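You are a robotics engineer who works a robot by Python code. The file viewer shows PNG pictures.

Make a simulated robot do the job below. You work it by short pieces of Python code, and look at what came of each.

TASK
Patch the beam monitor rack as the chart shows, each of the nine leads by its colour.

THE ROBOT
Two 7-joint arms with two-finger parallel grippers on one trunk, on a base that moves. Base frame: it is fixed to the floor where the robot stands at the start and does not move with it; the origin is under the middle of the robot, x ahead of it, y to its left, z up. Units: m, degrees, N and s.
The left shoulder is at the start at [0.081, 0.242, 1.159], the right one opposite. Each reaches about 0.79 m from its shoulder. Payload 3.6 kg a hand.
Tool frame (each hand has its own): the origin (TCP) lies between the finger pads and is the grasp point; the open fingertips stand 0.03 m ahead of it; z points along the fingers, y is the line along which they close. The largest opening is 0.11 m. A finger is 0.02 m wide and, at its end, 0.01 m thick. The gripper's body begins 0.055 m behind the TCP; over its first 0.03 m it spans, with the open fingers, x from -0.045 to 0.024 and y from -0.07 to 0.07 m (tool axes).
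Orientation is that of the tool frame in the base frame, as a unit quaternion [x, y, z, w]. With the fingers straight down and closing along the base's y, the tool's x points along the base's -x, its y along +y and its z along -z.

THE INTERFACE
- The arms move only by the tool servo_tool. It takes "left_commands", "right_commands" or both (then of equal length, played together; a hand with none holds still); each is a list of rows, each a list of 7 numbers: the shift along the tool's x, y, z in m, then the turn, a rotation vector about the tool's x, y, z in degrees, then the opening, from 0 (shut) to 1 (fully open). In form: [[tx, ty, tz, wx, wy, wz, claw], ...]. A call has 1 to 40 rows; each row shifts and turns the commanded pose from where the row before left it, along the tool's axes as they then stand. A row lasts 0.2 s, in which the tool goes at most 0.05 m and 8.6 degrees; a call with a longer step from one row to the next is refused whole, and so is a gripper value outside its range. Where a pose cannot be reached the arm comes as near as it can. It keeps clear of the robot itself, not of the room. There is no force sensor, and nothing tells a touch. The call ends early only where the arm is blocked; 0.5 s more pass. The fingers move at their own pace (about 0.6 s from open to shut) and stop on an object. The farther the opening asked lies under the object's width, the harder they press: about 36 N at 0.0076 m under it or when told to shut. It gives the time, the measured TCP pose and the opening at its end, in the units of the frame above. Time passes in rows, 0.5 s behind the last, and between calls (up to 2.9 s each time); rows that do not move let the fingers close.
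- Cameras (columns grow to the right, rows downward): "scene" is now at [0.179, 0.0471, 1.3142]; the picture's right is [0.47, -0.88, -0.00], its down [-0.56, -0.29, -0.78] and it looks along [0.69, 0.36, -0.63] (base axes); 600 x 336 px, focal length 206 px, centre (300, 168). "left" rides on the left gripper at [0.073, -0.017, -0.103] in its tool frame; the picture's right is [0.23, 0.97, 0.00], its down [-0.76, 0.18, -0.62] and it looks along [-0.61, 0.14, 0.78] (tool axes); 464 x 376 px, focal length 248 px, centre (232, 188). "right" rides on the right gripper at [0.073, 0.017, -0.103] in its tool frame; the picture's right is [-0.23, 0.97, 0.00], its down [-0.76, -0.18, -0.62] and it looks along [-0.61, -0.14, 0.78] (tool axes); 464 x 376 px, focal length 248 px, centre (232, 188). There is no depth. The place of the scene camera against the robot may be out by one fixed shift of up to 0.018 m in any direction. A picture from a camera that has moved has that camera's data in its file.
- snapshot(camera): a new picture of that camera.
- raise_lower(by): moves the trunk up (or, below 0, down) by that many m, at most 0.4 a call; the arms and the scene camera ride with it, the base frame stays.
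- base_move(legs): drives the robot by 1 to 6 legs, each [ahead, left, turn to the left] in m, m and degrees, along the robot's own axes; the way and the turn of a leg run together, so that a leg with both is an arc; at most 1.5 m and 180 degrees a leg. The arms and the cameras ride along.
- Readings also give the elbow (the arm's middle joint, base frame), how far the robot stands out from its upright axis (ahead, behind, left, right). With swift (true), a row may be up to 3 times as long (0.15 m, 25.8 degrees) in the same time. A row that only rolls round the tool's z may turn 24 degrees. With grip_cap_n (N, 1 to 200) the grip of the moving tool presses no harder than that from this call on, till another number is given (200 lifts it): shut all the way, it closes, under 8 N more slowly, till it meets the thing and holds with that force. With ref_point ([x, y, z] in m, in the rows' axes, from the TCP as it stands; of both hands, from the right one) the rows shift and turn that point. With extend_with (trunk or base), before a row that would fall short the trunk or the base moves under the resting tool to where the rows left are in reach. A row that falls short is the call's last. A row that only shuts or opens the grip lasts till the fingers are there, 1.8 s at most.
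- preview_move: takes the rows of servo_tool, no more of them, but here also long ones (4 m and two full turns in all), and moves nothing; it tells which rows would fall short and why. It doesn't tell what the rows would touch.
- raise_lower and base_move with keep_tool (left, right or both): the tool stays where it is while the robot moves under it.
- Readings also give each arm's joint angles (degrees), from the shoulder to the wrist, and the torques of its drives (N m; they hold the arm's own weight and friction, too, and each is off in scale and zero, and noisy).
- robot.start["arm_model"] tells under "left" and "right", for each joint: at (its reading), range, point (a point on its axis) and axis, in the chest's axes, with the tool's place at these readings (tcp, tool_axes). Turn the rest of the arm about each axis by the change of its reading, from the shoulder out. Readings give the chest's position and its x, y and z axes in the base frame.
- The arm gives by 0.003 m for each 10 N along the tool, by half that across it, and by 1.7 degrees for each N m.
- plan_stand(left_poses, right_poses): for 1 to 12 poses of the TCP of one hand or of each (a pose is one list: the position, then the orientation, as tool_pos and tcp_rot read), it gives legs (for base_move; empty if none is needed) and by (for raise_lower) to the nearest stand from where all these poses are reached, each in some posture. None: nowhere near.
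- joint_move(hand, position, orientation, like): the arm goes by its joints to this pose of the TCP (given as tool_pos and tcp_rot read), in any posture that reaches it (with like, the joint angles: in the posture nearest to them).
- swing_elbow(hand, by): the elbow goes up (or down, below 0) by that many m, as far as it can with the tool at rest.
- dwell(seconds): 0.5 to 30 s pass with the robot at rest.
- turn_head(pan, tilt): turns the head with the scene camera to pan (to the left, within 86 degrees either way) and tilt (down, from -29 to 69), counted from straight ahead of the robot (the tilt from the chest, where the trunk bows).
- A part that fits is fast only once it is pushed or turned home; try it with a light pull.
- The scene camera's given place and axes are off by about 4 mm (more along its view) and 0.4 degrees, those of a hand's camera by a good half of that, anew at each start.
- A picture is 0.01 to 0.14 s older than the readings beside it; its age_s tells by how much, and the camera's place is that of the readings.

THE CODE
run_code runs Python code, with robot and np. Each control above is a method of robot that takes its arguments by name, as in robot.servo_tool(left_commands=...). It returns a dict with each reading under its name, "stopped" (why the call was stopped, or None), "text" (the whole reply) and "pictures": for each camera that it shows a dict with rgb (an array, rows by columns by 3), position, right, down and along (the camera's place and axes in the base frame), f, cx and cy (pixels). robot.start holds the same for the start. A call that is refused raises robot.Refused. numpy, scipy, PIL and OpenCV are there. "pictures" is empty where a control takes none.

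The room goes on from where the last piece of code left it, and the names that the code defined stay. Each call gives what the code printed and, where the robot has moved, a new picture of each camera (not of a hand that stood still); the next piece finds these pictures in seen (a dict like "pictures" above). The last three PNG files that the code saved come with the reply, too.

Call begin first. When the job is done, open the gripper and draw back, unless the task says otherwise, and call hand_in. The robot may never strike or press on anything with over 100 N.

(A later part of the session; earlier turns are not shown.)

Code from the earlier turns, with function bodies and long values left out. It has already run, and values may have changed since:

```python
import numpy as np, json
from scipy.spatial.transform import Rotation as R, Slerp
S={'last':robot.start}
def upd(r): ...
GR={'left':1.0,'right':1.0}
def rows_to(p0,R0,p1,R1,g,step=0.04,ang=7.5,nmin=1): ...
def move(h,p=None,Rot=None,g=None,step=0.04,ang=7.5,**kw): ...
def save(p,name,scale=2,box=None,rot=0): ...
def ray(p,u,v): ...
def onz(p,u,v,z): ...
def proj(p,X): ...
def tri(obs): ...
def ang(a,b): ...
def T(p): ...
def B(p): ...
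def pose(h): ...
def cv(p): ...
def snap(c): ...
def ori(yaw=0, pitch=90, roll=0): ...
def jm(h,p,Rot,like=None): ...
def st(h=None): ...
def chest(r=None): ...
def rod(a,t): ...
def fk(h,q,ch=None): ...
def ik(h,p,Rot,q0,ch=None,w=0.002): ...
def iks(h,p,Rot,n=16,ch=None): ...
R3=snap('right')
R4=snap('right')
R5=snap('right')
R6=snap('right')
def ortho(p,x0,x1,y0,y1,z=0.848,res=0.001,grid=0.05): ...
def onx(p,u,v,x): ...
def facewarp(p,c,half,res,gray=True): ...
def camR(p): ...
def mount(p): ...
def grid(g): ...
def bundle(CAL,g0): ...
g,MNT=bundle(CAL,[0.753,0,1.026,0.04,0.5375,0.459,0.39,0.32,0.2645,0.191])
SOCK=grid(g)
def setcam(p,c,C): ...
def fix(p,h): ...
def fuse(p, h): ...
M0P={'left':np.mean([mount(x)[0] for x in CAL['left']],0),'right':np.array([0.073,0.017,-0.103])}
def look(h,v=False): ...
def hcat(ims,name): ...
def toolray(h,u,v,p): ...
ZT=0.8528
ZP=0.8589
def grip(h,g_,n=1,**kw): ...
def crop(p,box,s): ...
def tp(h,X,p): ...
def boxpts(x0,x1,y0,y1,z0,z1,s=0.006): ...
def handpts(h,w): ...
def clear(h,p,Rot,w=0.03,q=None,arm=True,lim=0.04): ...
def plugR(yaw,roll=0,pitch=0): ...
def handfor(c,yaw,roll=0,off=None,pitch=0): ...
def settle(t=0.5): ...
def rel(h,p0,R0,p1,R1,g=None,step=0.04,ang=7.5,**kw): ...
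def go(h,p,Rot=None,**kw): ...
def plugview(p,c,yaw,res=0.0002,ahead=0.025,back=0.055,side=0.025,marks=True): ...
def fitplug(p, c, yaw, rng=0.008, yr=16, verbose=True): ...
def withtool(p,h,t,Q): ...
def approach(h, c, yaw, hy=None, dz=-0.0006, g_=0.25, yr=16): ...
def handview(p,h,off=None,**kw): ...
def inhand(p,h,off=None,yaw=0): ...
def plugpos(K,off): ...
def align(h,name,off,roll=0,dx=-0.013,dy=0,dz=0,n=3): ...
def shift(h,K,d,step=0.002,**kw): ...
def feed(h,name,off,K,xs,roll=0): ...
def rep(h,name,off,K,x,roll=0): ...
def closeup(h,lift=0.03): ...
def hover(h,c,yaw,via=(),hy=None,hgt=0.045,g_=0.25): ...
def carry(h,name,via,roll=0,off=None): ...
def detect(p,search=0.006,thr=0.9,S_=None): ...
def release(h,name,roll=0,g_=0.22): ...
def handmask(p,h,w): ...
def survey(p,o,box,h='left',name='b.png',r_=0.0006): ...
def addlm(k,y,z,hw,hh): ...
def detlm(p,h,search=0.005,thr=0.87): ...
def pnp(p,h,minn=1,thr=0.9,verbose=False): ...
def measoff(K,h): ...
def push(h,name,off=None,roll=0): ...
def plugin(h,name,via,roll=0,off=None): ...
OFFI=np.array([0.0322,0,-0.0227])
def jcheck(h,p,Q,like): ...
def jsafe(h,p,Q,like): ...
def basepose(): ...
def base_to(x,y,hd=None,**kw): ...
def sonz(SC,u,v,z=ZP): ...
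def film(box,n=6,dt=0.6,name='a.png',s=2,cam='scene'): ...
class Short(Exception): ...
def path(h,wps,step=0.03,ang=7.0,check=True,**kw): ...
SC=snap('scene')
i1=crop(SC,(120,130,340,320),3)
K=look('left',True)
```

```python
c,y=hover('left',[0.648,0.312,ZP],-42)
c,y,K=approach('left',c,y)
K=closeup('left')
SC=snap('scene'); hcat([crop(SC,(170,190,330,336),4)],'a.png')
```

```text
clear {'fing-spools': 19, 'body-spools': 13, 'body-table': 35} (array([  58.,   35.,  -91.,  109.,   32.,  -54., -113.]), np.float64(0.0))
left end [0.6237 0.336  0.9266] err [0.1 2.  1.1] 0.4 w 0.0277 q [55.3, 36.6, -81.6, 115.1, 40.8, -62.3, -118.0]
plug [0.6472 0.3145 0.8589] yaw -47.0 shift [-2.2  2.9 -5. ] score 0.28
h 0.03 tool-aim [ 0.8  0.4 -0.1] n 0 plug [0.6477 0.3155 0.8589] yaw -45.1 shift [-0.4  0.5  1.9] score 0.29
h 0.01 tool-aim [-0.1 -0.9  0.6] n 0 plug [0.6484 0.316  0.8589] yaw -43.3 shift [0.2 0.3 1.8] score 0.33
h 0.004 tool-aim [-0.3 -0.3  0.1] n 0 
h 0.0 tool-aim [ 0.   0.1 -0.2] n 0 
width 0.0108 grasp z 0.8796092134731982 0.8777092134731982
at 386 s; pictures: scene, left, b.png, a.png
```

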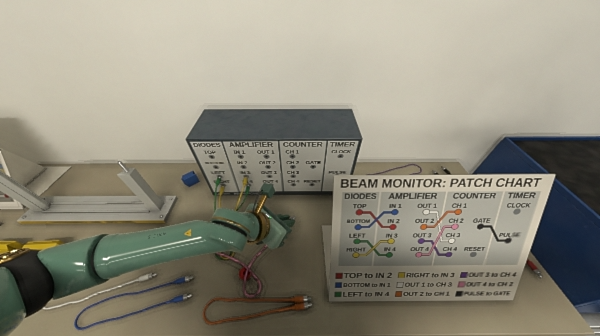

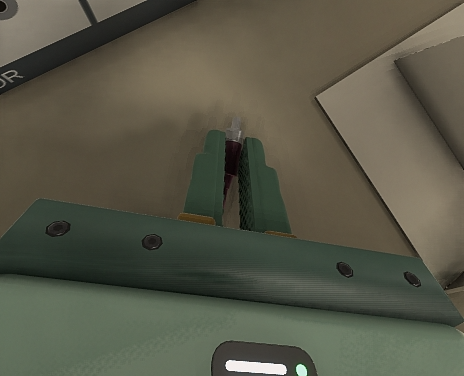

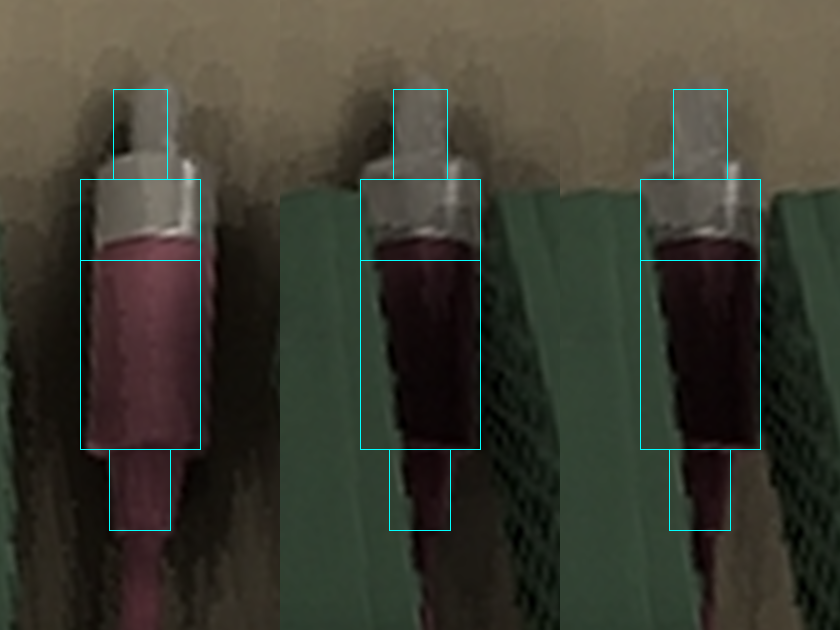

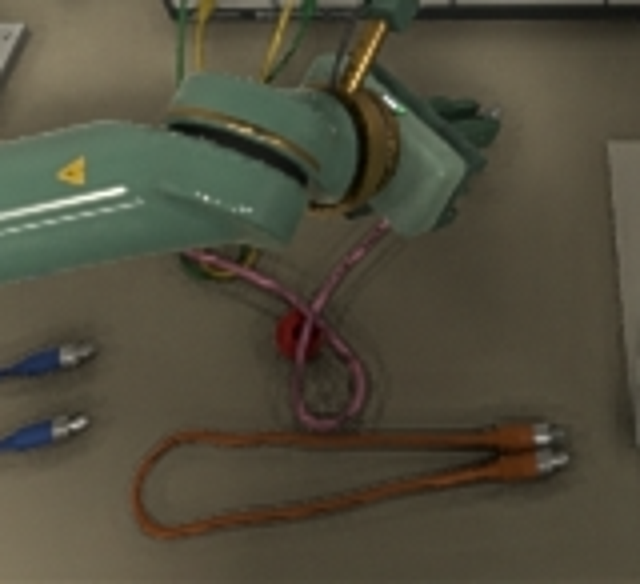

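```python
K,ok=plugin('left','OUT4',[([0.60,0.345,1.02],ori(-35,45)),([0.66,0.37,1.0],ori(-5,45))])
K=survey([0.60,0.50,1.13],(0,55),(0.38,0.78,0.2,0.72),name='c.png',r_=0.0007)
```

```text
in-hand shift mm 1.1 edge 0.14
left end [0.6971 0.3885 0.9276] err [-0.3  0.6 -0.3] 0.5 w 0.0108 q [54.9, 27.3, -76.7, 104.4, 39.1, -94.7, -75.1]
aligned [-12.9    0.86  -0.58] n 13 ang 0.3
in-hand shift mm 1.1 edge 0.122
seat 0.53 pull moved 0.14
-10.0>(-9.2 0.7 0.4)n12 -8.0>(-8.2 0.0 0.3)n12 -6.0>(-7.4 0.1 0.3)n12 -4.0>(-6.3 0.0 0.3)n12 -2.0>(-5.0 -0.1 0.3)n11 0.0>(-4.4 -0.1 0.4)n12 2.0>(-3.7 -0.2 0.4)n12 4.0>(-0.2 -0.1 0.3)n12 6.0>(0.5 -0.2 0.4)n12 8.0>(0.5 -0.2 0.4)n12 0.5>(0.4 -0.2 0.3)n12 -1.3>(0.4 -0.2 0.3)n12 3.1>(0.4 -0.2 0.4)n12 0.8>(0.4 -0.2 0.3)n12
OUT4 OK
left end [0.5976 0.5009 1.1304] err [-2.4  0.9  0.4] 0.0 w 0.0248 q [72.0, 51.4, -56.3, 139.0, 102.5, -129.7, -60.4]
at 418 s; pictures: scene, left, a.png, b.png, c.png
```

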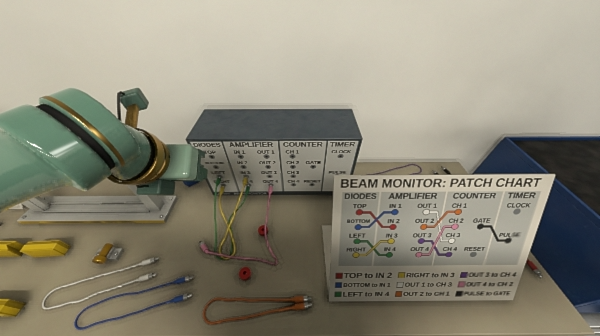

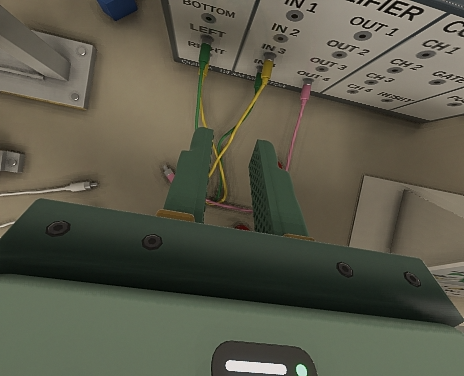

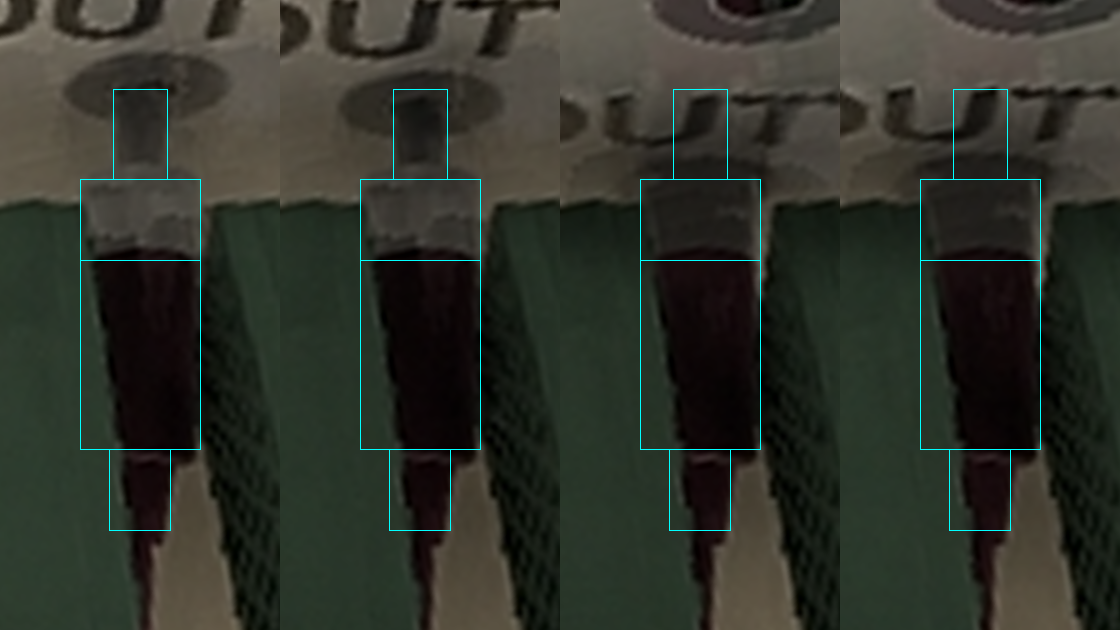

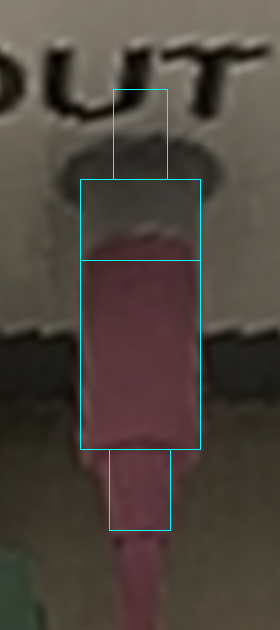

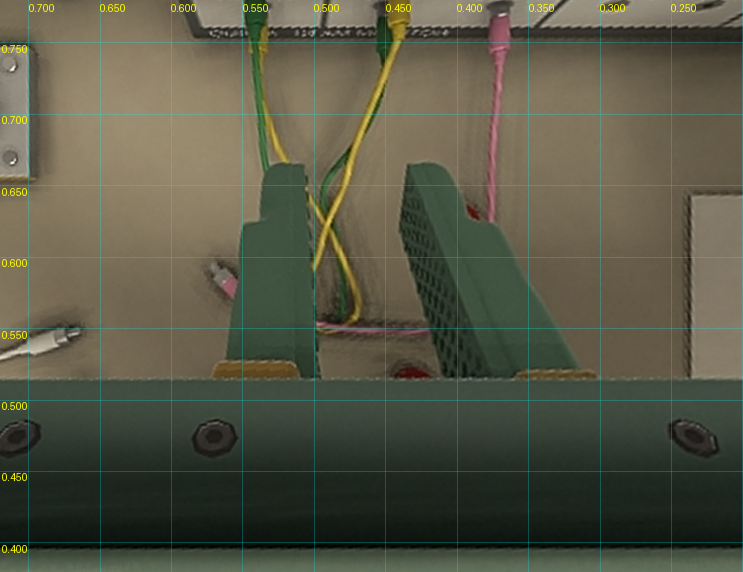

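```python
RV=[R3,R4,R5,R6,snap('right')]
MNT['right']=(np.mean([mount(p)[0] for p in RV],0),R.from_matrix([mount(p)[1] for p in RV]).mean().as_matrix()); M0P['right']=MNT['right'][0]; print(MNT['right'][0])
path('left',[([0.58,0.62,1.27],ori(0,70))])
path('right',[([0.59,-0.12,1.33],ori(0,60))])
upd(robot.raise_lower(by=0.06)); base_to(0.17,0.04,25); st()
for P_,yw in (([0.853,-0.237,0.883],12),([0.835,-0.2,0.883],5),([0.80,0.042,0.883],105),([0.53,-0.29,0.883],0)):
    for pt_ in (90,70): print(P_,pt_,end=' '); clear('right',P_,ori(yw,pt_),q=[90,40,-80,80,90,-100,-80])
```

```text
[ 0.0724  0.0167 -0.1019]
left end [0.5836 0.6185 1.2683] err [ 3.6 -1.5 -1.7] 0.1 w 0.0248 q [104.8, 66.4, -60.8, 118.1, 149.9, -140.7, -74.0]
right end [ 0.5909 -0.1227  1.3305] err [ 0.9 -2.7  0.5] 0.1 w 0.1097 q [13.4, 121.1, 15.3, 107.0, 141.2, -87.2, -131.3]
base (array([0.1715, 0.0406]), 24.700000000000003) took 3.5 [0.464, 0.308, 0.587, 0.586]
left [0.4083 0.505  1.3304] z [ 0.3102  0.148  -0.9391] w 0.0248 q [107.3, 65.9, -67.0, 115.6, 146.4, -136.2, -78.8] elbow [0.1246 0.5892 1.3643]
right [ 0.7272 -0.163   1.3915] z [ 0.4573  0.2085 -0.8645] w 0.1097 q [5.9, 118.9, 21.7, 105.4, 139.3, -89.9, -128.9] elbow [ 0.4386 -0.3983  1.475 ]
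base [0.1715 0.0406] 24.700000000000003 chest [0.1913 0.0491 1.3145] [0.464, 0.308, 0.587, 0.586] [-0.427, 0.336]
[0.853, -0.237, 0.883] 90 clear {'body-wall': 34, 'cam-wall': 2, 'wrist-wall': 22, 'fore-chart': 14, 'fore-wall': 17, 'upper-chart': 15} (array([  57.,   39.,  -49.,   24.,   89.,  -85., -163.]), np.float64(0.0))
[0.853, -0.237, 0.883] 70 clear {'cam-wall': 2} (array([  53.,   59.,  -75.,   60.,   89.,  -50., -150.]), np.float64(0.0))
[0.835, -0.2, 0.883] 90 clear {'cam-wall': 2, 'fore-chart': 24, 'fore-wall': 35, 'upper-chart': 37} (array([  55.,   45.,  -62.,   43.,   97.,  -84., -141.]), np.float64(0.0))
[0.835, -0.2, 0.883] 70 clear {'fing-brick': 39, 'body-brick': 28, 'cam-wall': 19} (array([  53.,   59.,  -76.,   69.,   78.,  -54., -127.]), np.float64(0.0))
[0.8, 0.042, 0.883] 90 clear {'cam-rack': 1, 'fore-chart': 33} (array([  94.,   20., -147.,   76.,   88.,  -37., -172.]), np.float64(0.759))
[0.8, 0.042, 0.883] 70 clear {'body-brick': 24, 'cam-rack': 14, 'fore-chart': 34} (array([  92.,   29., -147.,   78.,   67.,   -9., -172.]), np.float64(0.817))
[0.53, -0.29, 0.883] 90 clear {'body-chart': 33, 'body-cab': 38} (array([  6.,  94., -62., 120.,  65., -46., -97.]), np.float64(0.0))
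[0.53, -0.29, 0.883] 70 clear {'body-chart': 33, 'body-cab': 38} (array([  0.,  94., -68., 127.,  13., -48., -53.]), np.float64(0.0))
at 426 s; pictures: scene, right, left
```

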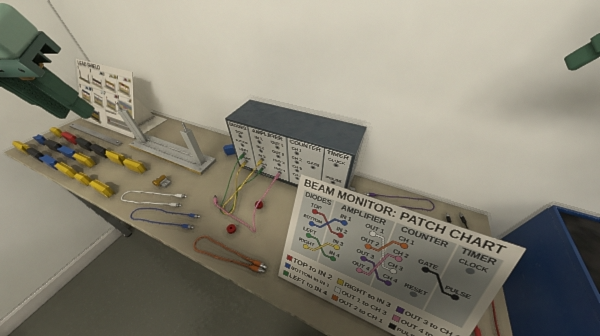

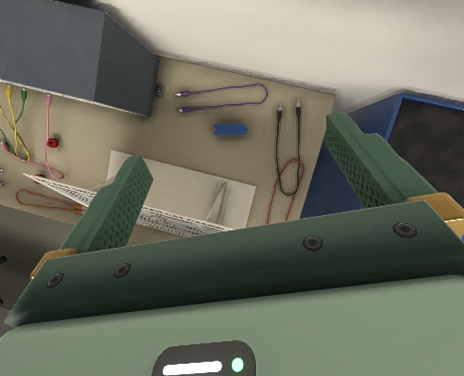

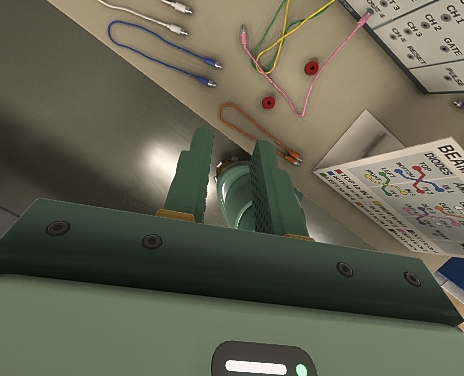

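```python
for pt_ in (45,55,62): print(pt_,end=' '); clear('right',[0.835-0.017,-0.2,0.881],ori(5,pt_),q=[53,59,-76,69,78,-54,-127])
GR['right']=0.6
if jsafe('right',[0.75,-0.27,1.2],ori(0,60),[70,70,-70,100,90,-70,-120]):
    clear('right',[0.70,-0.285,0.98],ori(0,55),w=0.066)
    path('right',[([0.72,-0.285,1.08],ori(0,55)),([0.70,-0.285,0.98],ori(0,55))]); settle(); K=look('right')
    ortho(K,0.60,0.90,-0.34,-0.16,ZT+0.002,0.0003).save('a.png')
```

```text
45 clear {'fing-brick': 36, 'body-brick': 14, 'body-table': 35, 'fore-chart': 27} (array([ 35.,  64., -69.,  85.,  20., -40., -84.]), np.float64(0.0))
55 clear {'fing-brick': 36, 'body-brick': 15, 'fore-chart': 29} (array([  41.,   64.,  -71.,   83.,   44.,  -43., -103.]), np.float64(0.0))
62 clear {'fing-brick': 36, 'body-brick': 20, 'fore-chart': 34} (array([  45.,   63.,  -73.,   80.,   60.,  -48., -113.]), np.float64(0.0))
joint path to [  60.   99.  -50.  117.  101.  -86. -108.] ik 0.0 clearance 0.128 lowest 1.169
right [ 0.7492 -0.2714  1.2013] z [ 0.5026  0.0022 -0.8645] w 0.1097 q [55.7, 99.9, -47.0, 116.8, 100.7, -84.2, -108.5] elbow [ 0.4283 -0.451   1.353 ]
clear {'fore-chart': 38} (array([ 16.,  98., -57., 119.,  34., -44., -75.]), np.float64(0.0))
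right end [ 0.6992 -0.2845  0.9795] err [-0.8  0.5 -0.5] 0.6 w 0.0664 q [44.2, 96.5, -82.1, 119.3, 38.3, -46.8, -81.0]
at 432 s; pictures: scene, right, a.png
```

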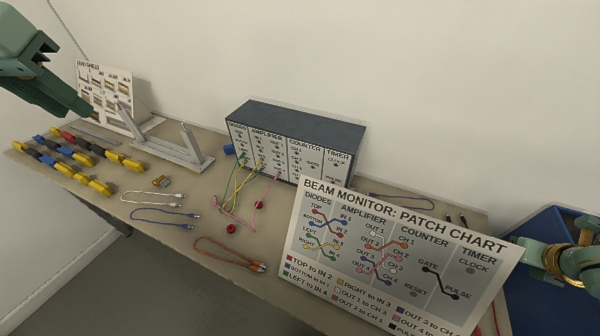

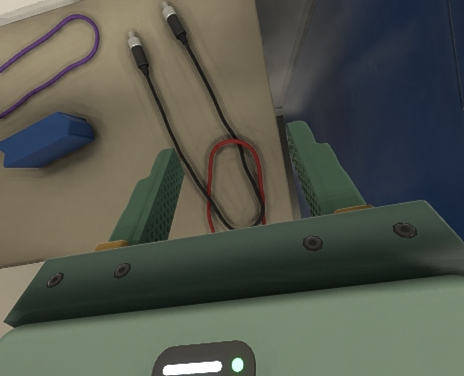

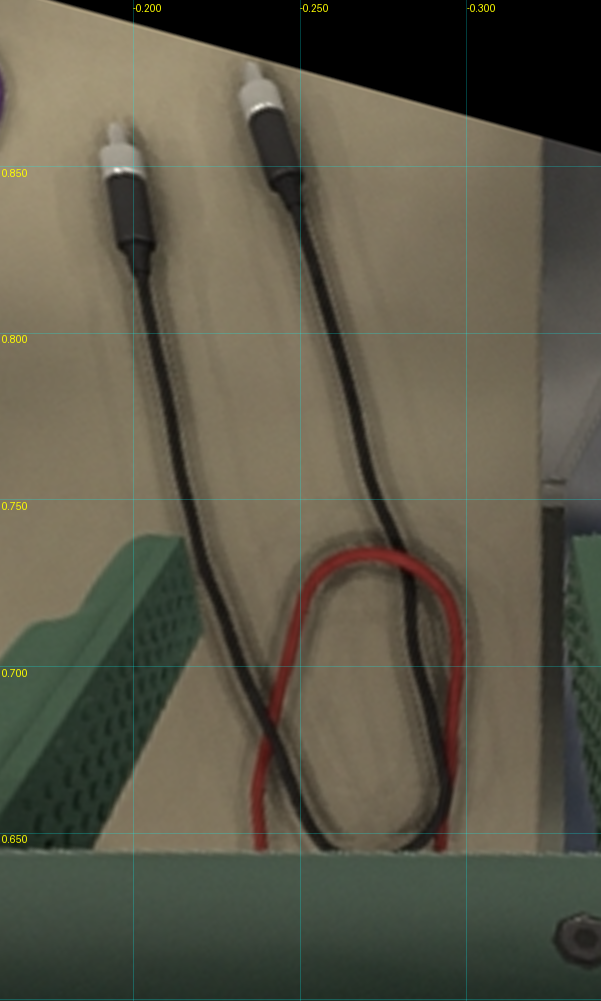

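```python
def steep(c,yaw,pitch):
    a=np.array([np.cos(np.radians(yaw)),np.sin(np.radians(yaw)),0]); s,k=np.sin(np.radians(pitch)),np.cos(np.radians(pitch))
    p=np.array(c,float)-a*(0.0175+0.026*k); p[2]=0.8525+0.009*k+0.03*s; return p,ori(yaw,pitch)
c,y=fitplug(K,[0.853,-0.197,ZP],8)
p,Q=steep(c,y,68); clear('right',p,Q); GR['right']=0.27
path('right',[([0.76,-0.24,1.0],ori(5,60)),(p+[-0.01,0,0.08],Q),(p+[0,0,0.04],Q)],step=0.02); settle(); K=look('right')
c,y=fitplug(K,c,y); hcat([plugview(K,c,y)],'a.png'); p,Q=steep(c,y,68); st('right'); clear('right',p,Q)
```

```text
plug [ 0.8532 -0.1994  0.8589] yaw 3.9 shift [-0.  -1.1 -4.1] score 0.13
clear {'fing-brick': 38, 'body-brick': 27, 'cam-wall': 32, 'fore-chart': 39} (array([  47.,   61.,  -69.,   74.,   72.,  -55., -122.]), np.float64(0.0))
right end [ 0.8261 -0.2007  0.9217] err [ 0.   0.5 -2. ] 0.5 w 0.0291 q [53.3, 64.7, -74.4, 80.0, 75.4, -57.8, -119.1]
plug [ 0.8527 -0.1959  0.8589] yaw 11.1 shift [-0.1  1.3  7.2] score 0.11
right [ 0.8261 -0.2004  0.922 ] z [ 0.3794  0.0356 -0.9245] w 0.0291 q [53.3, 64.7, -74.4, 80.1, 75.4, -57.8, -119.0] elbow [ 0.5351 -0.3558  1.2194]
clear {'fing-brick': 40, 'body-brick': 32, 'cam-wall': 28} (array([  50.,   61.,  -75.,   73.,   76.,  -50., -132.]), np.float64(0.0))
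at 435 s; pictures: scene, right, a.png
```

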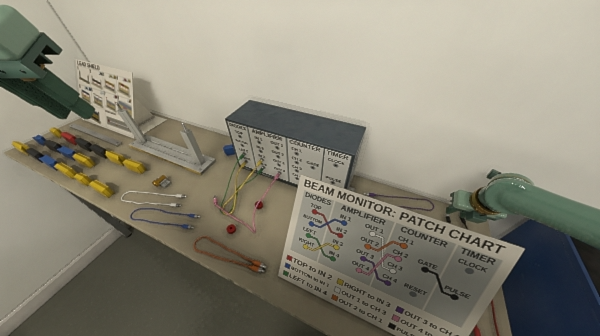

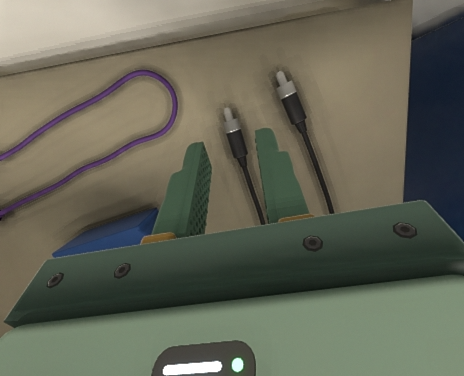

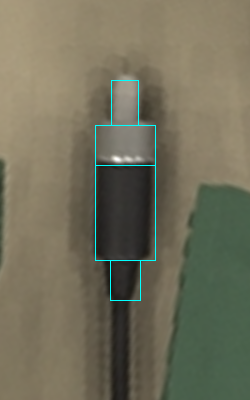

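```python
rel('right',*K['tool'],p,Q,step=0.012); settle(); grip('right',0.14); print(grip('right',0,2))
assert S['last']['right_width']>0.009
path('right',[(p+[-0.005,0,0.06],None),([0.77,-0.19,1.05],ori(10,60)),([0.71,-0.19,1.17],ori(10,55))],step=0.012); settle()
K=look('right'); i1=crop(K,(100,0,400,240),2)
path('right',[([0.70,-0.19,1.23],ori(10,55))],step=0.006); settle()
K=look('right'); hcat([i1,crop(K,(100,0,400,240),2)],'a.png')
```

```text
0.0105
right end [ 0.7092 -0.1883  1.1681] err [-0.8  1.7 -1.9] 0.4 w 0.0105 q [65.1, 96.0, -60.3, 132.2, 87.9, -81.2, -99.7]
right end [ 0.6997 -0.1911  1.2325] err [-0.3 -1.1  2.5] 0.3 w 0.0104 q [69.6, 96.1, -50.3, 132.3, 103.1, -94.0, -98.9]
at 449 s; pictures: scene, right, a.png
```

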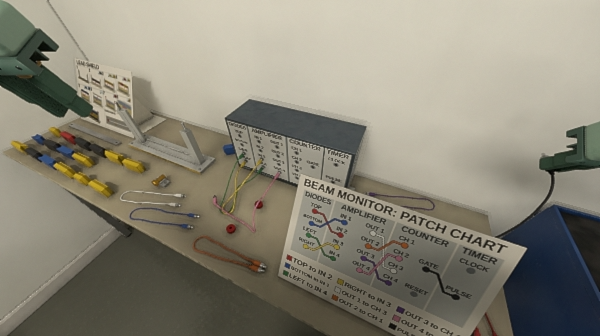

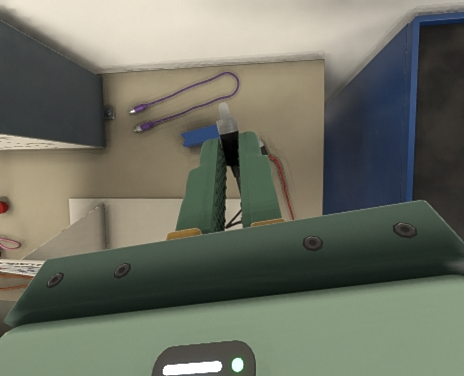

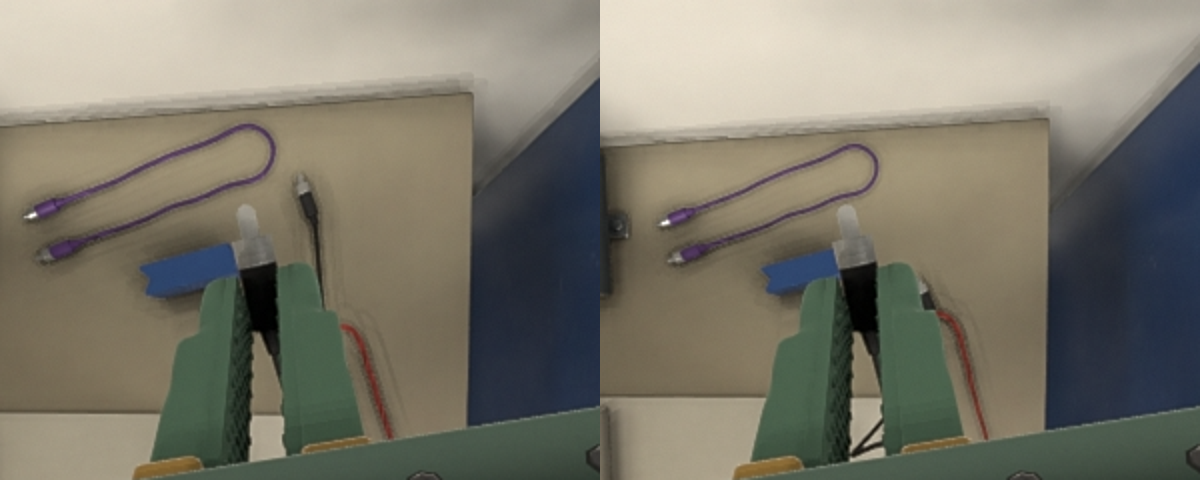

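```python
ims=[]
for P_ in ([0.69,-0.17,1.255],[0.69,-0.16,1.285],[0.695,-0.17,1.315]):
    path('right',[(P_,ori(10,60))],step=0.004); settle(); K=look('right'); ims.append(crop(K,(170,60,350,240),2))
hcat(ims,'a.png')
```

```text
right end [ 0.6915 -0.1674  1.2548] err [ 1.5  2.6 -0.2] 0.6 w 0.0104 q [72.4, 87.4, -44.8, 130.2, 116.3, -112.7, -88.3]
right end [ 0.6881 -0.1607  1.2861] err [-1.9 -0.7  1.1] 0.4 w 0.0101 q [77.7, 82.4, -43.4, 127.6, 125.4, -124.5, -81.5]
right end [ 0.6953 -0.1705  1.3123] err [ 0.3 -0.5 -2.7] 0.2 w 0.0101 q [81.9, 81.0, -42.4, 123.7, 130.9, -130.7, -80.7]
at 458 s; pictures: scene, right, a.png
```

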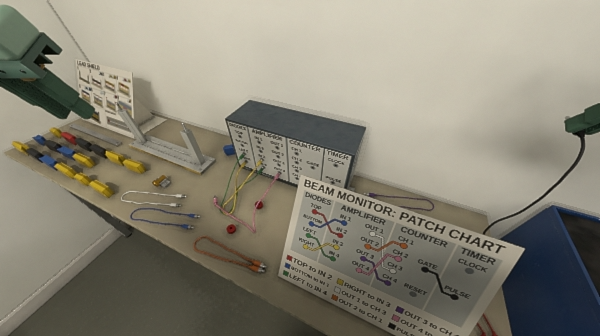

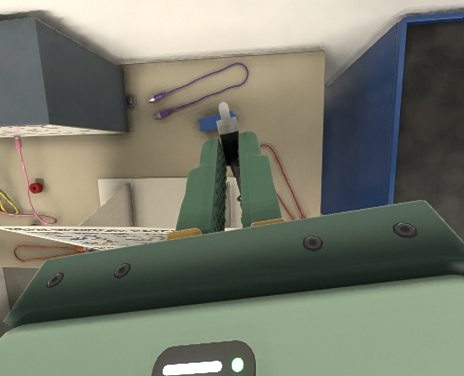

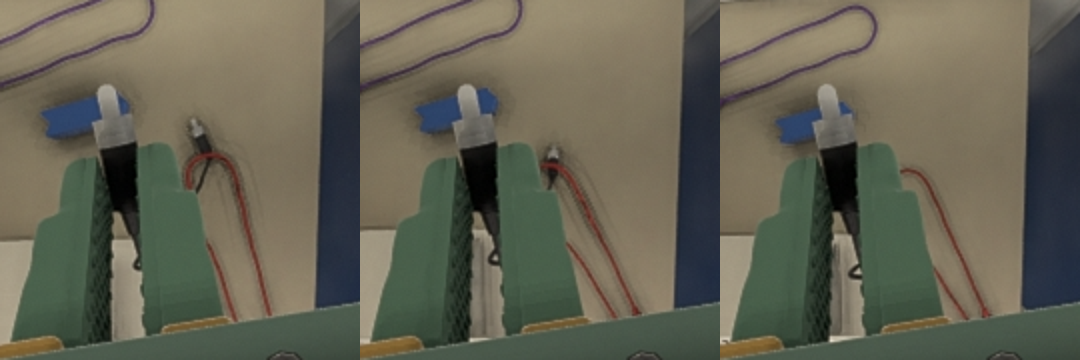

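```python
ims=[]
path('right',[([0.71,-0.165,1.335],ori(10,70,0)),],step=0.004,ang=2); settle(); K=look('right'); ims.append(crop(K,(170,20,370,240),2))
path('right',[([0.73,-0.12,1.36],ori(10,70,0)),],step=0.004,ang=2); settle(); K=look('right'); ims.append(crop(K,(170,20,370,240),2))
hcat(ims,'a.png')
```

```text
right end [ 0.7082 -0.1631  1.3367] err [-1.8  1.9  1.7] 0.3 w 0.0101 q [95.8, 72.6, -53.9, 111.0, 149.8, -149.9, -69.2]
right end [ 0.731  -0.1201  1.3585] err [ 1.  -0.1 -1.5] 0.5 w 0.0101 q [113.3, 64.4, -73.0, 102.5, 146.0, -142.9, -72.6]
at 466 s; pictures: scene, right, a.png
```

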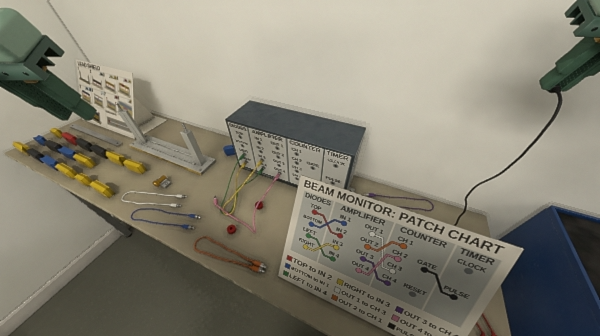

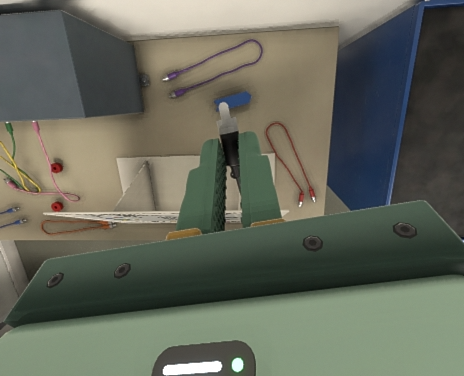

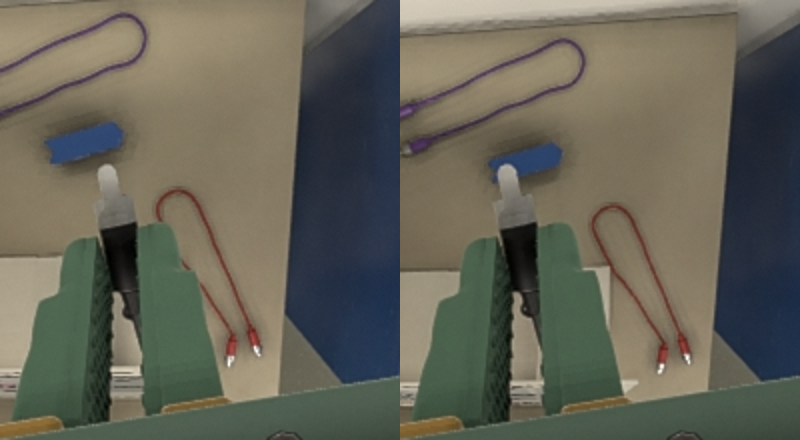

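```python
path('right',[([0.72,-0.10,1.41],ori(10,55)),([0.715,0.05,1.41],ori(5,50))],step=0.007,ang=2)
base_to(0.15,0.43,None,keep_tool='right')
path('right',[([0.715,0.30,1.41],ori(0,50))],step=0.007,ang=2); settle(3); st()
upd(robot.turn_head(pan=-30,tilt=45)); SC=film((220,90,420,290),n=3,s=2)
```

```text
right end [0.7148 0.0493 1.4122] err [-0.2 -0.7  2.2] 0.1 w 0.0103 q [118.5, 39.0, -76.9, 102.1, 126.8, -137.3, -52.5]
base (array([0.1471, 0.4273]), 24.799999999999997) took 8.6 [0.463, 0.308, 0.588, 0.629]
right end [0.7164 0.2979 1.41  ] err [ 1.4 -2.1  0. ] 0.4 w 0.0103 q [115.9, 59.6, -70.8, 109.0, 130.0, -142.6, -59.6]
left [0.3834 0.8952 1.3308] z [ 0.31    0.1468 -0.9393] w 0.0248 q [105.9, 66.0, -66.1, 116.0, 145.8, -136.0, -78.8] elbow [0.1029 0.9735 1.3626]
right [0.716  0.2977 1.4095] z [ 0.641  -0.0038 -0.7675] w 0.0103 q [115.9, 59.7, -70.8, 109.2, 129.9, -142.6, -59.5] elbow [0.5417 0.0649 1.3977]
base [0.1471 0.4273] 24.799999999999997 chest [0.1672 0.4366 1.3175] [0.489, 0.308, 0.588, 0.569] [-0.431, 0.332]
at 496 s; pictures: scene, right, left, a.png
```

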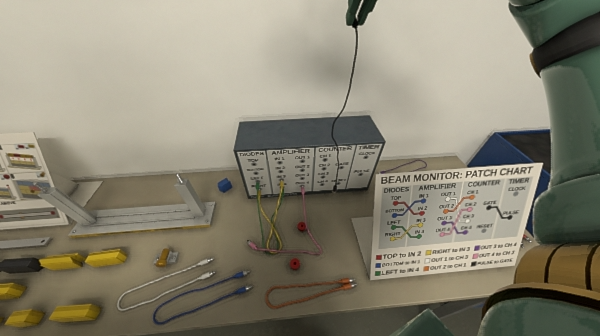

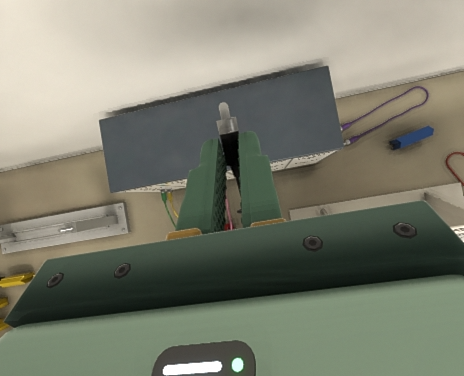

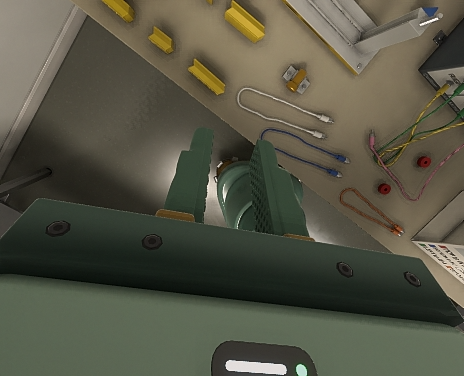

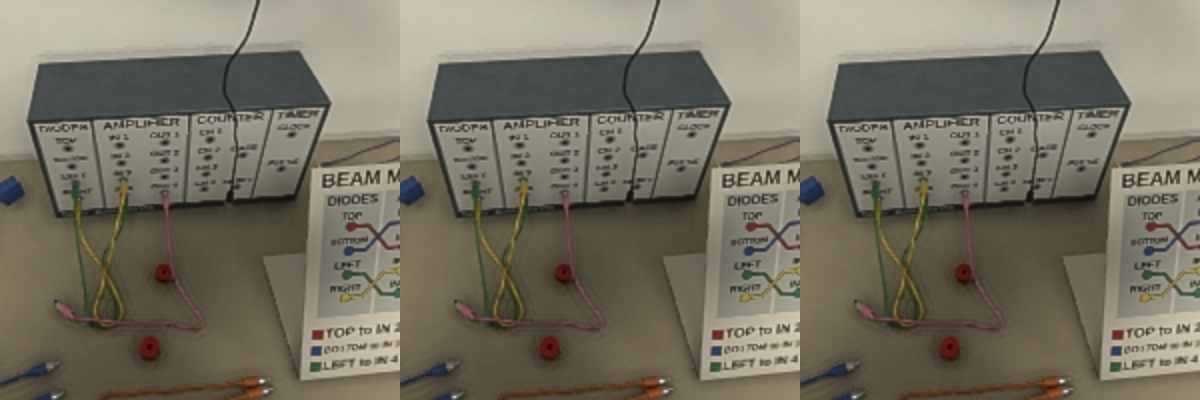

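```python
base_to(0.15,0.60,0,keep_tool='right'); upd(robot.turn_head(pan=-25,tilt=45))
LAY=[([0.675,0.29,1.29],ori(-20,55)),([0.61,0.33,1.24],ori(-20,60)),([0.56,0.36,1.17],ori(-20,68)),([0.545,0.37,1.10],ori(-20,68)),([0.59,0.36,1.0],ori(-20,68)),([0.655,0.345,0.90],ori(-20,68))]
q=None
for p,Q in LAY: q=clear('right',p,Q,q=q,w=0.012)
path('right',[([0.725,0.26,1.37],ori(-20,50)),([0.725,0.26,1.312],ori(-20,50))],step=0.005,ang=2); settle(1)
SC=snap('scene'); save(SC,'a.png',3,box=(200,100,440,300))
```

```text
base (array([0.1514, 0.5991]), -0.1999999999999993) took 7.6 [0.591, 0.311, 0.589, 0.526]
clear {} (array([ 103.,   55.,  -79.,  107.,  106., -116.,  -73.]), np.float64(0.0))
clear {} (array([ 107.,   58.,  -90.,  123.,  110., -114.,  -59.]), np.float64(0.0))
clear {} (array([ 100.,   57.,  -93.,  131.,  109., -112.,  -50.]), np.float64(0.0))
clear {} (array([  85.,   56.,  -91.,  133.,   95., -111.,  -46.]), np.float64(0.0))
clear {} (array([  63.,   51.,  -82.,  117.,   75., -100.,  -61.]), np.float64(0.0))
clear {'fing-spools': 29, 'cam-rack': 37, 'fore-chart': 39} (array([ 53.,  41., -77.,  90.,  61., -82., -81.]), np.float64(0.0))
right end [0.7273 0.258  1.3108] err [ 2.3 -2.  -1.2] 0.3 w 0.0103 q [93.7, 50.9, -65.6, 95.9, 95.7, -116.0, -85.5]
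at 511 s; pictures: scene, right, left, a.png
```

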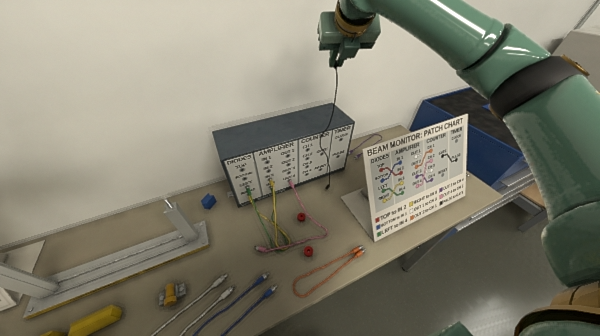

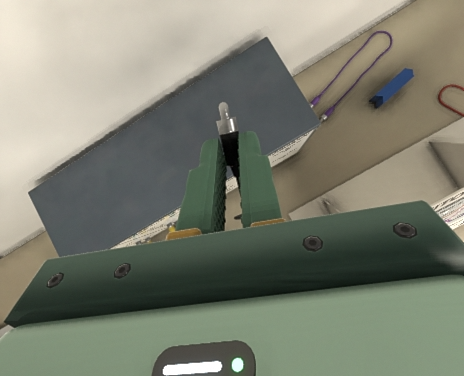

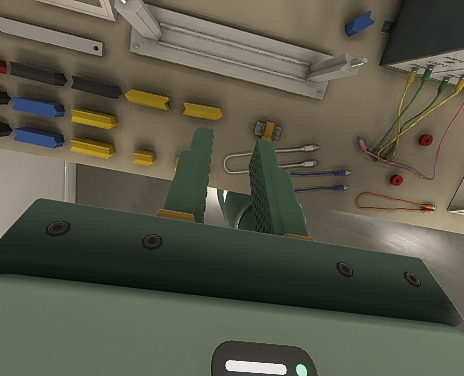

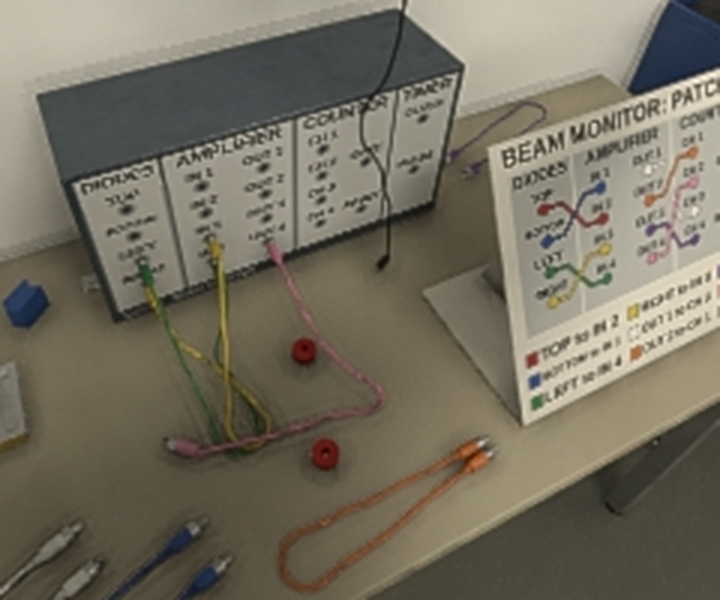

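```python
print(sonz(SC,327,189))
path('right',LAY[:3],step=0.008,ang=2); settle(); SC=snap('scene'); i1=crop(SC,(240,130,400,290),3)
path('right',LAY[3:5],step=0.012,ang=2); settle(); SC=snap('scene'); hcat([i1,crop(SC,(240,130,400,290),3)],'a.png')
```

```text
[0.6941 0.2658 0.8589]
right end [0.5593 0.3612 1.1728] err [-0.7  1.2  2.8] 0.6 w 0.0103 q [90.5, 56.0, -79.8, 130.8, 114.1, -121.8, -45.8]
right end [0.5897 0.3623 0.9981] err [-0.3  2.3 -1.9] 0.3 w 0.0103 q [65.2, 51.2, -84.2, 117.5, 75.6, -99.9, -60.1]
at 523 s; pictures: scene, right, a.png
```

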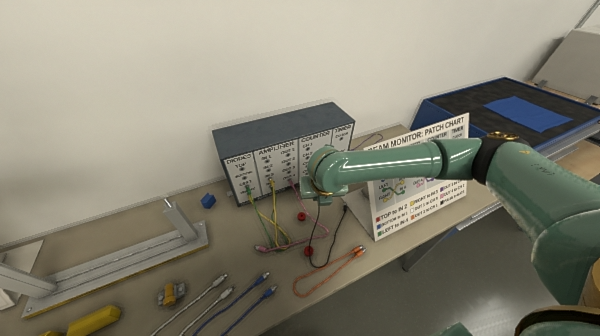

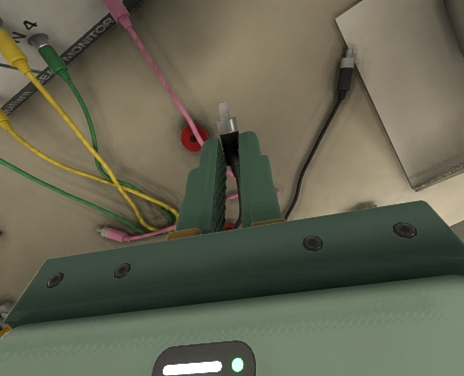

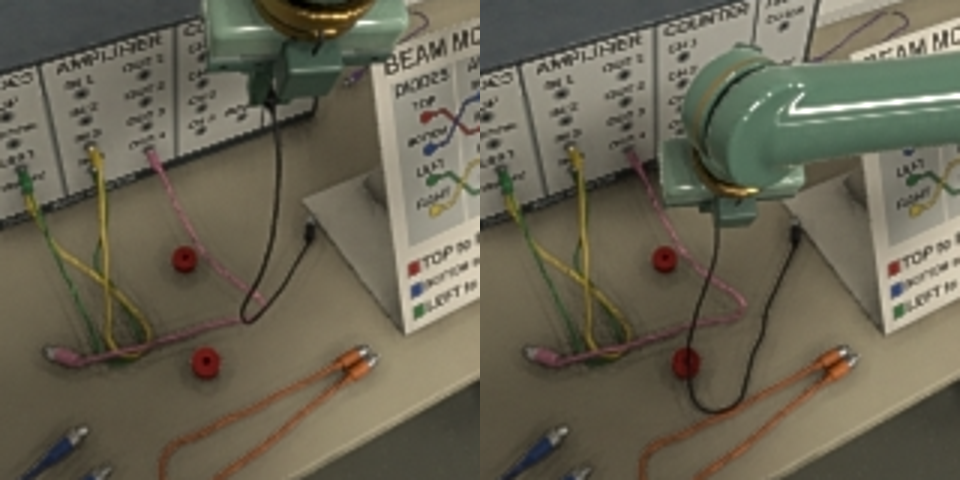

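```python
ims=[]
path('right',[([0.60,0.40,1.14],ori(-30,65))],step=0.012,ang=2)
for P_ in ([0.62,0.46,1.19],[0.63,0.49,1.21]):
    path('right',[(P_,ori(-45,65))],step=0.006,ang=2); settle(); SC=snap('scene'); ims.append(crop(SC,(240,130,400,290),3))
hcat(ims,'a.png')
```

```text
right end [0.6004 0.3979 1.1396] err [ 0.4 -2.1 -0.4] 0.2 w 0.0103 q [87.9, 44.0, -84.7, 120.9, 106.4, -123.9, -33.2]
right end [0.6203 0.4619 1.1928] err [0.3 1.9 2.8] 0.3 w 0.0103 q [102.8, 27.6, -92.7, 106.4, 124.0, -129.0, -12.6]
right end [0.6307 0.4895 1.2096] err [ 0.7 -0.5 -0.4] 0.1 w 0.0103 q [105.3, 22.0, -92.8, 100.6, 126.6, -129.4, -12.4]
at 533 s; pictures: scene, right, a.png
```

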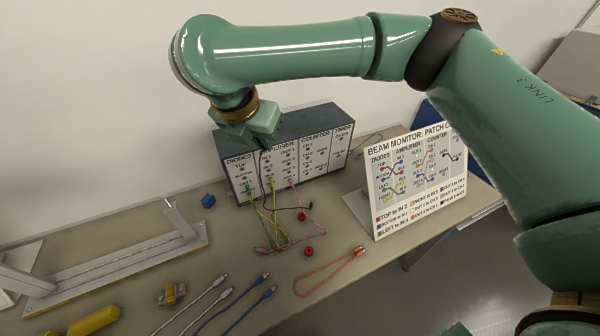

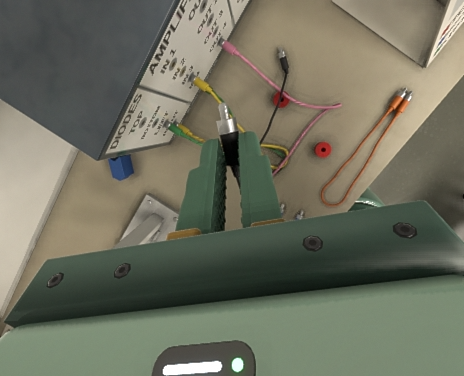

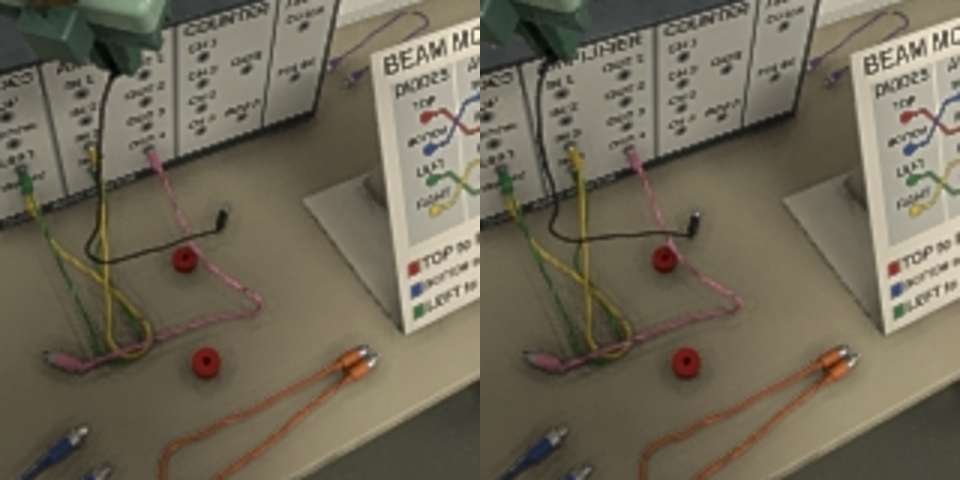

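```python
LAY=[([0.59,0.43,1.15],ori(-45,68)),([0.555,0.39,1.05],ori(-45,68)),([0.57,0.335,0.95],ori(-50,68)),([0.585,0.305,0.90],ori(-50,68))]
q=None
for p,Q in LAY: q=clear('right',p,Q,q=q,w=0.03)
path('right',LAY,step=0.01,ang=2); settle(); K=look('right')
p,Q=steep([0.6,0.28,ZP],-50,68); rel('right',*K['tool'],[0.585,0.305,p[2]+0.0005],Q,step=0.006); settle(); grip('right',0.27,2)
path('right',[([0.585,0.305,0.95],None),([0.58,0.34,1.10],ori(-20,55))],step=0.02); settle(); K=look('right',True); ortho(K,0.40,0.78,0.15,0.62,ZP,0.0007).save('a.png')
```

```text
clear {} (array([ 106.,   35., -103.,  116.,  117., -114.,  -17.]), np.float64(0.0))
clear {} (array([  85.,   44.,  -99.,  123.,   98., -115.,  -15.]), np.float64(0.0))
clear {'cam-chart': 30} (array([  59.,   48.,  -85.,  112.,   76., -109.,  -28.]), np.float64(0.0))
clear {'cam-chart': 16} (array([  48.,   48.,  -76.,  102.,   66., -100.,  -41.]), np.float64(0.0))
right end [0.583  0.3037 0.8984] err [-2.  -1.3 -1.6] 0.2 w 0.0103 q [62.8, 49.2, -95.1, 103.5, 68.7, -92.4, -35.3]
right end [0.5828 0.3398 1.1008] err [ 2.8 -0.2  0.8] 0.3 w 0.0294 q [80.8, 59.0, -87.9, 133.0, 80.4, -110.6, -50.0]
pnp n 9 9 dt [ 1.  -1.2  2.2] dr [-0.03 -0.01  0.09] med 0.06
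at 553 s; pictures: scene, right, a.png
```

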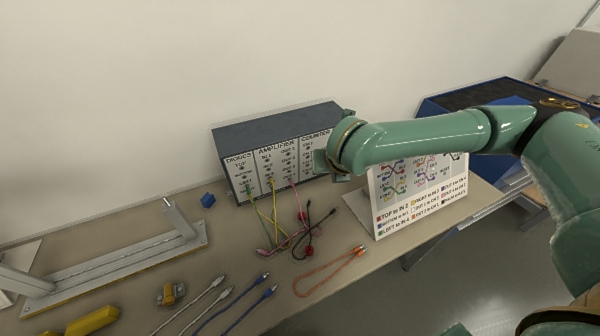

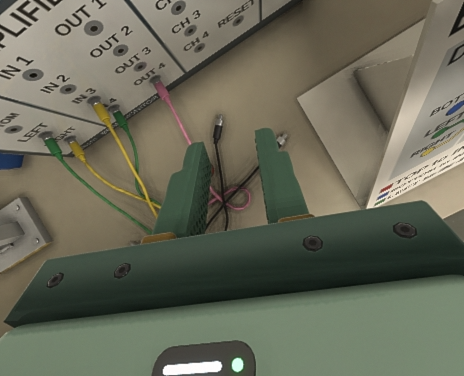

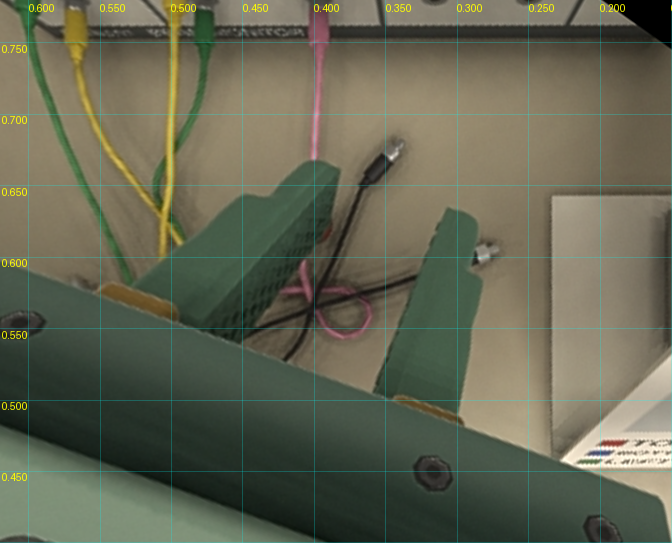

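```python
path('right',[([0.58,0.32,1.25],ori(0,55)),([0.57,0.16,1.34],ori(0,55))])
path('left',[([0.56,0.90,1.30],ori(0,60))])
base_to(0.17,0.27,0); upd(robot.turn_head(pan=3,tilt=45)); upd(robot.raise_lower(by=-0.06)); st()
for nm in('PULSE','GATE','CH4','CH2','CH1'):
    for roll in ((-30,-45,-60) if nm in('PULSE','GATE') else (0,-15)):
        p,Q=handfor(SOCK[nm],0,roll,off=OFFI); print(nm,roll,end=' '); clear('left',p,Q,q=[60,15,-75,80,40,-80,-80],w=0.025)
```

```text
right end [0.5638 0.1569 1.3418] err [-6.2 -3.1  1.8] 0.2 w 0.0294 q [103.6, 85.9, -64.3, 113.4, 125.3, -111.5, -116.5]
left end [0.5602 0.8995 1.3001] err [ 0.2 -0.5  0.1] 0.3 w 0.0248 q [96.3, 67.9, -60.1, 127.9, 128.1, -123.6, -80.1]
base (array([0.1711, 0.2803]), -0.3000000000000007) took 2.9 [0.438, 0.317, 0.592, 0.616]
left [0.5774 0.5768 1.2421] z [ 0.502  -0.0021 -0.8649] w 0.0248 q [98.5, 69.2, -59.1, 130.3, 130.0, -124.3, -78.4] elbow [0.3573 0.8035 1.2773]
right [ 0.5833 -0.1659  1.2805] z [ 0.5764  0.0058 -0.8171] w 0.0294 q [81.7, 86.9, -38.4, 115.6, 127.0, -114.4, -114.5] elbow [ 0.2639 -0.2739  1.2667]
base [0.171  0.2805] -0.1999999999999993 chest [0.2031 0.2777 1.2556] [0.438, 0.317, 0.596, 0.617] [-0.368, 0.395]
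PULSE -30 clear {'fing-rack': 4, 'body-chart': 24, 'cam-rack': 20, 'wrist-chart': -14, 'fore-chart': -18} (array([ 60.,   8., -77.,  86.,  33., -70., -65.]), np.float64(0.0))
PULSE -45 clear {'fing-rack': 4, 'cam-rack': 20, 'wrist-chart': 19, 'fore-chart': 16} (array([ 55.,  12., -74.,  88.,  23., -54., -61.]), np.float64(0.0))
PULSE -60 clear {'fing-rack': 4, 'cam-rack': 20} (array([ 49.,  15., -71.,  87.,  10., -36., -54.]), np.float64(0.0))
GATE -30 clear {'fing-rack': 4, 'body-chart': 30, 'cam-rack': 25} (array([ 59.,  20., -70., 100.,  40., -75., -70.]), np.float64(0.0))
GATE -45 clear {'fing-rack': 4, 'cam-rack': 20} (array([ 54.,  24., -66., 101.,  33., -58., -68.]), np.float64(0.0))
GATE -60 clear {'fing-rack': 4, 'cam-rack': 20} (array([ 48.,  27., -64., 100.,  24., -39., -65.]), np.float64(0.0))
CH4 0 clear {'fing-rack': 4, 'cam-rack': 20, 'wrist-chart': 40, 'fore-chart': 35} (array([ 57.,  16., -76.,  91.,  38., -92., -79.]), np.float64(0.0))
CH4 -15 clear {'fing-rack': 4, 'cam-rack': 20} (array([ 53.,  22., -71.,  95.,  34., -77., -79.]), np.float64(0.0))
CH2 0 clear {'fing-rack': 4, 'wrist-chart': 40, 'fore-chart': 38} (array([  62.,   16.,  -70.,   99.,   50., -106.,  -77.]), np.float64(0.0))
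CH2 -15 clear {'fing-rack': 4} (array([ 61.,  24., -70., 103.,  48., -89., -75.]), np.float64(0.0))
CH1 0 clear {'fing-rack': 4, 'body-chart': 32} (array([  69.,   18.,  -72.,  101.,   59., -110.,  -73.]), np.float64(0.0))
CH1 -15 clear {'fing-rack': 4} (array([ 64.,  23., -66., 106.,  54., -96., -74.]), np.float64(0.0))
at 562 s; pictures: scene, right, left
```

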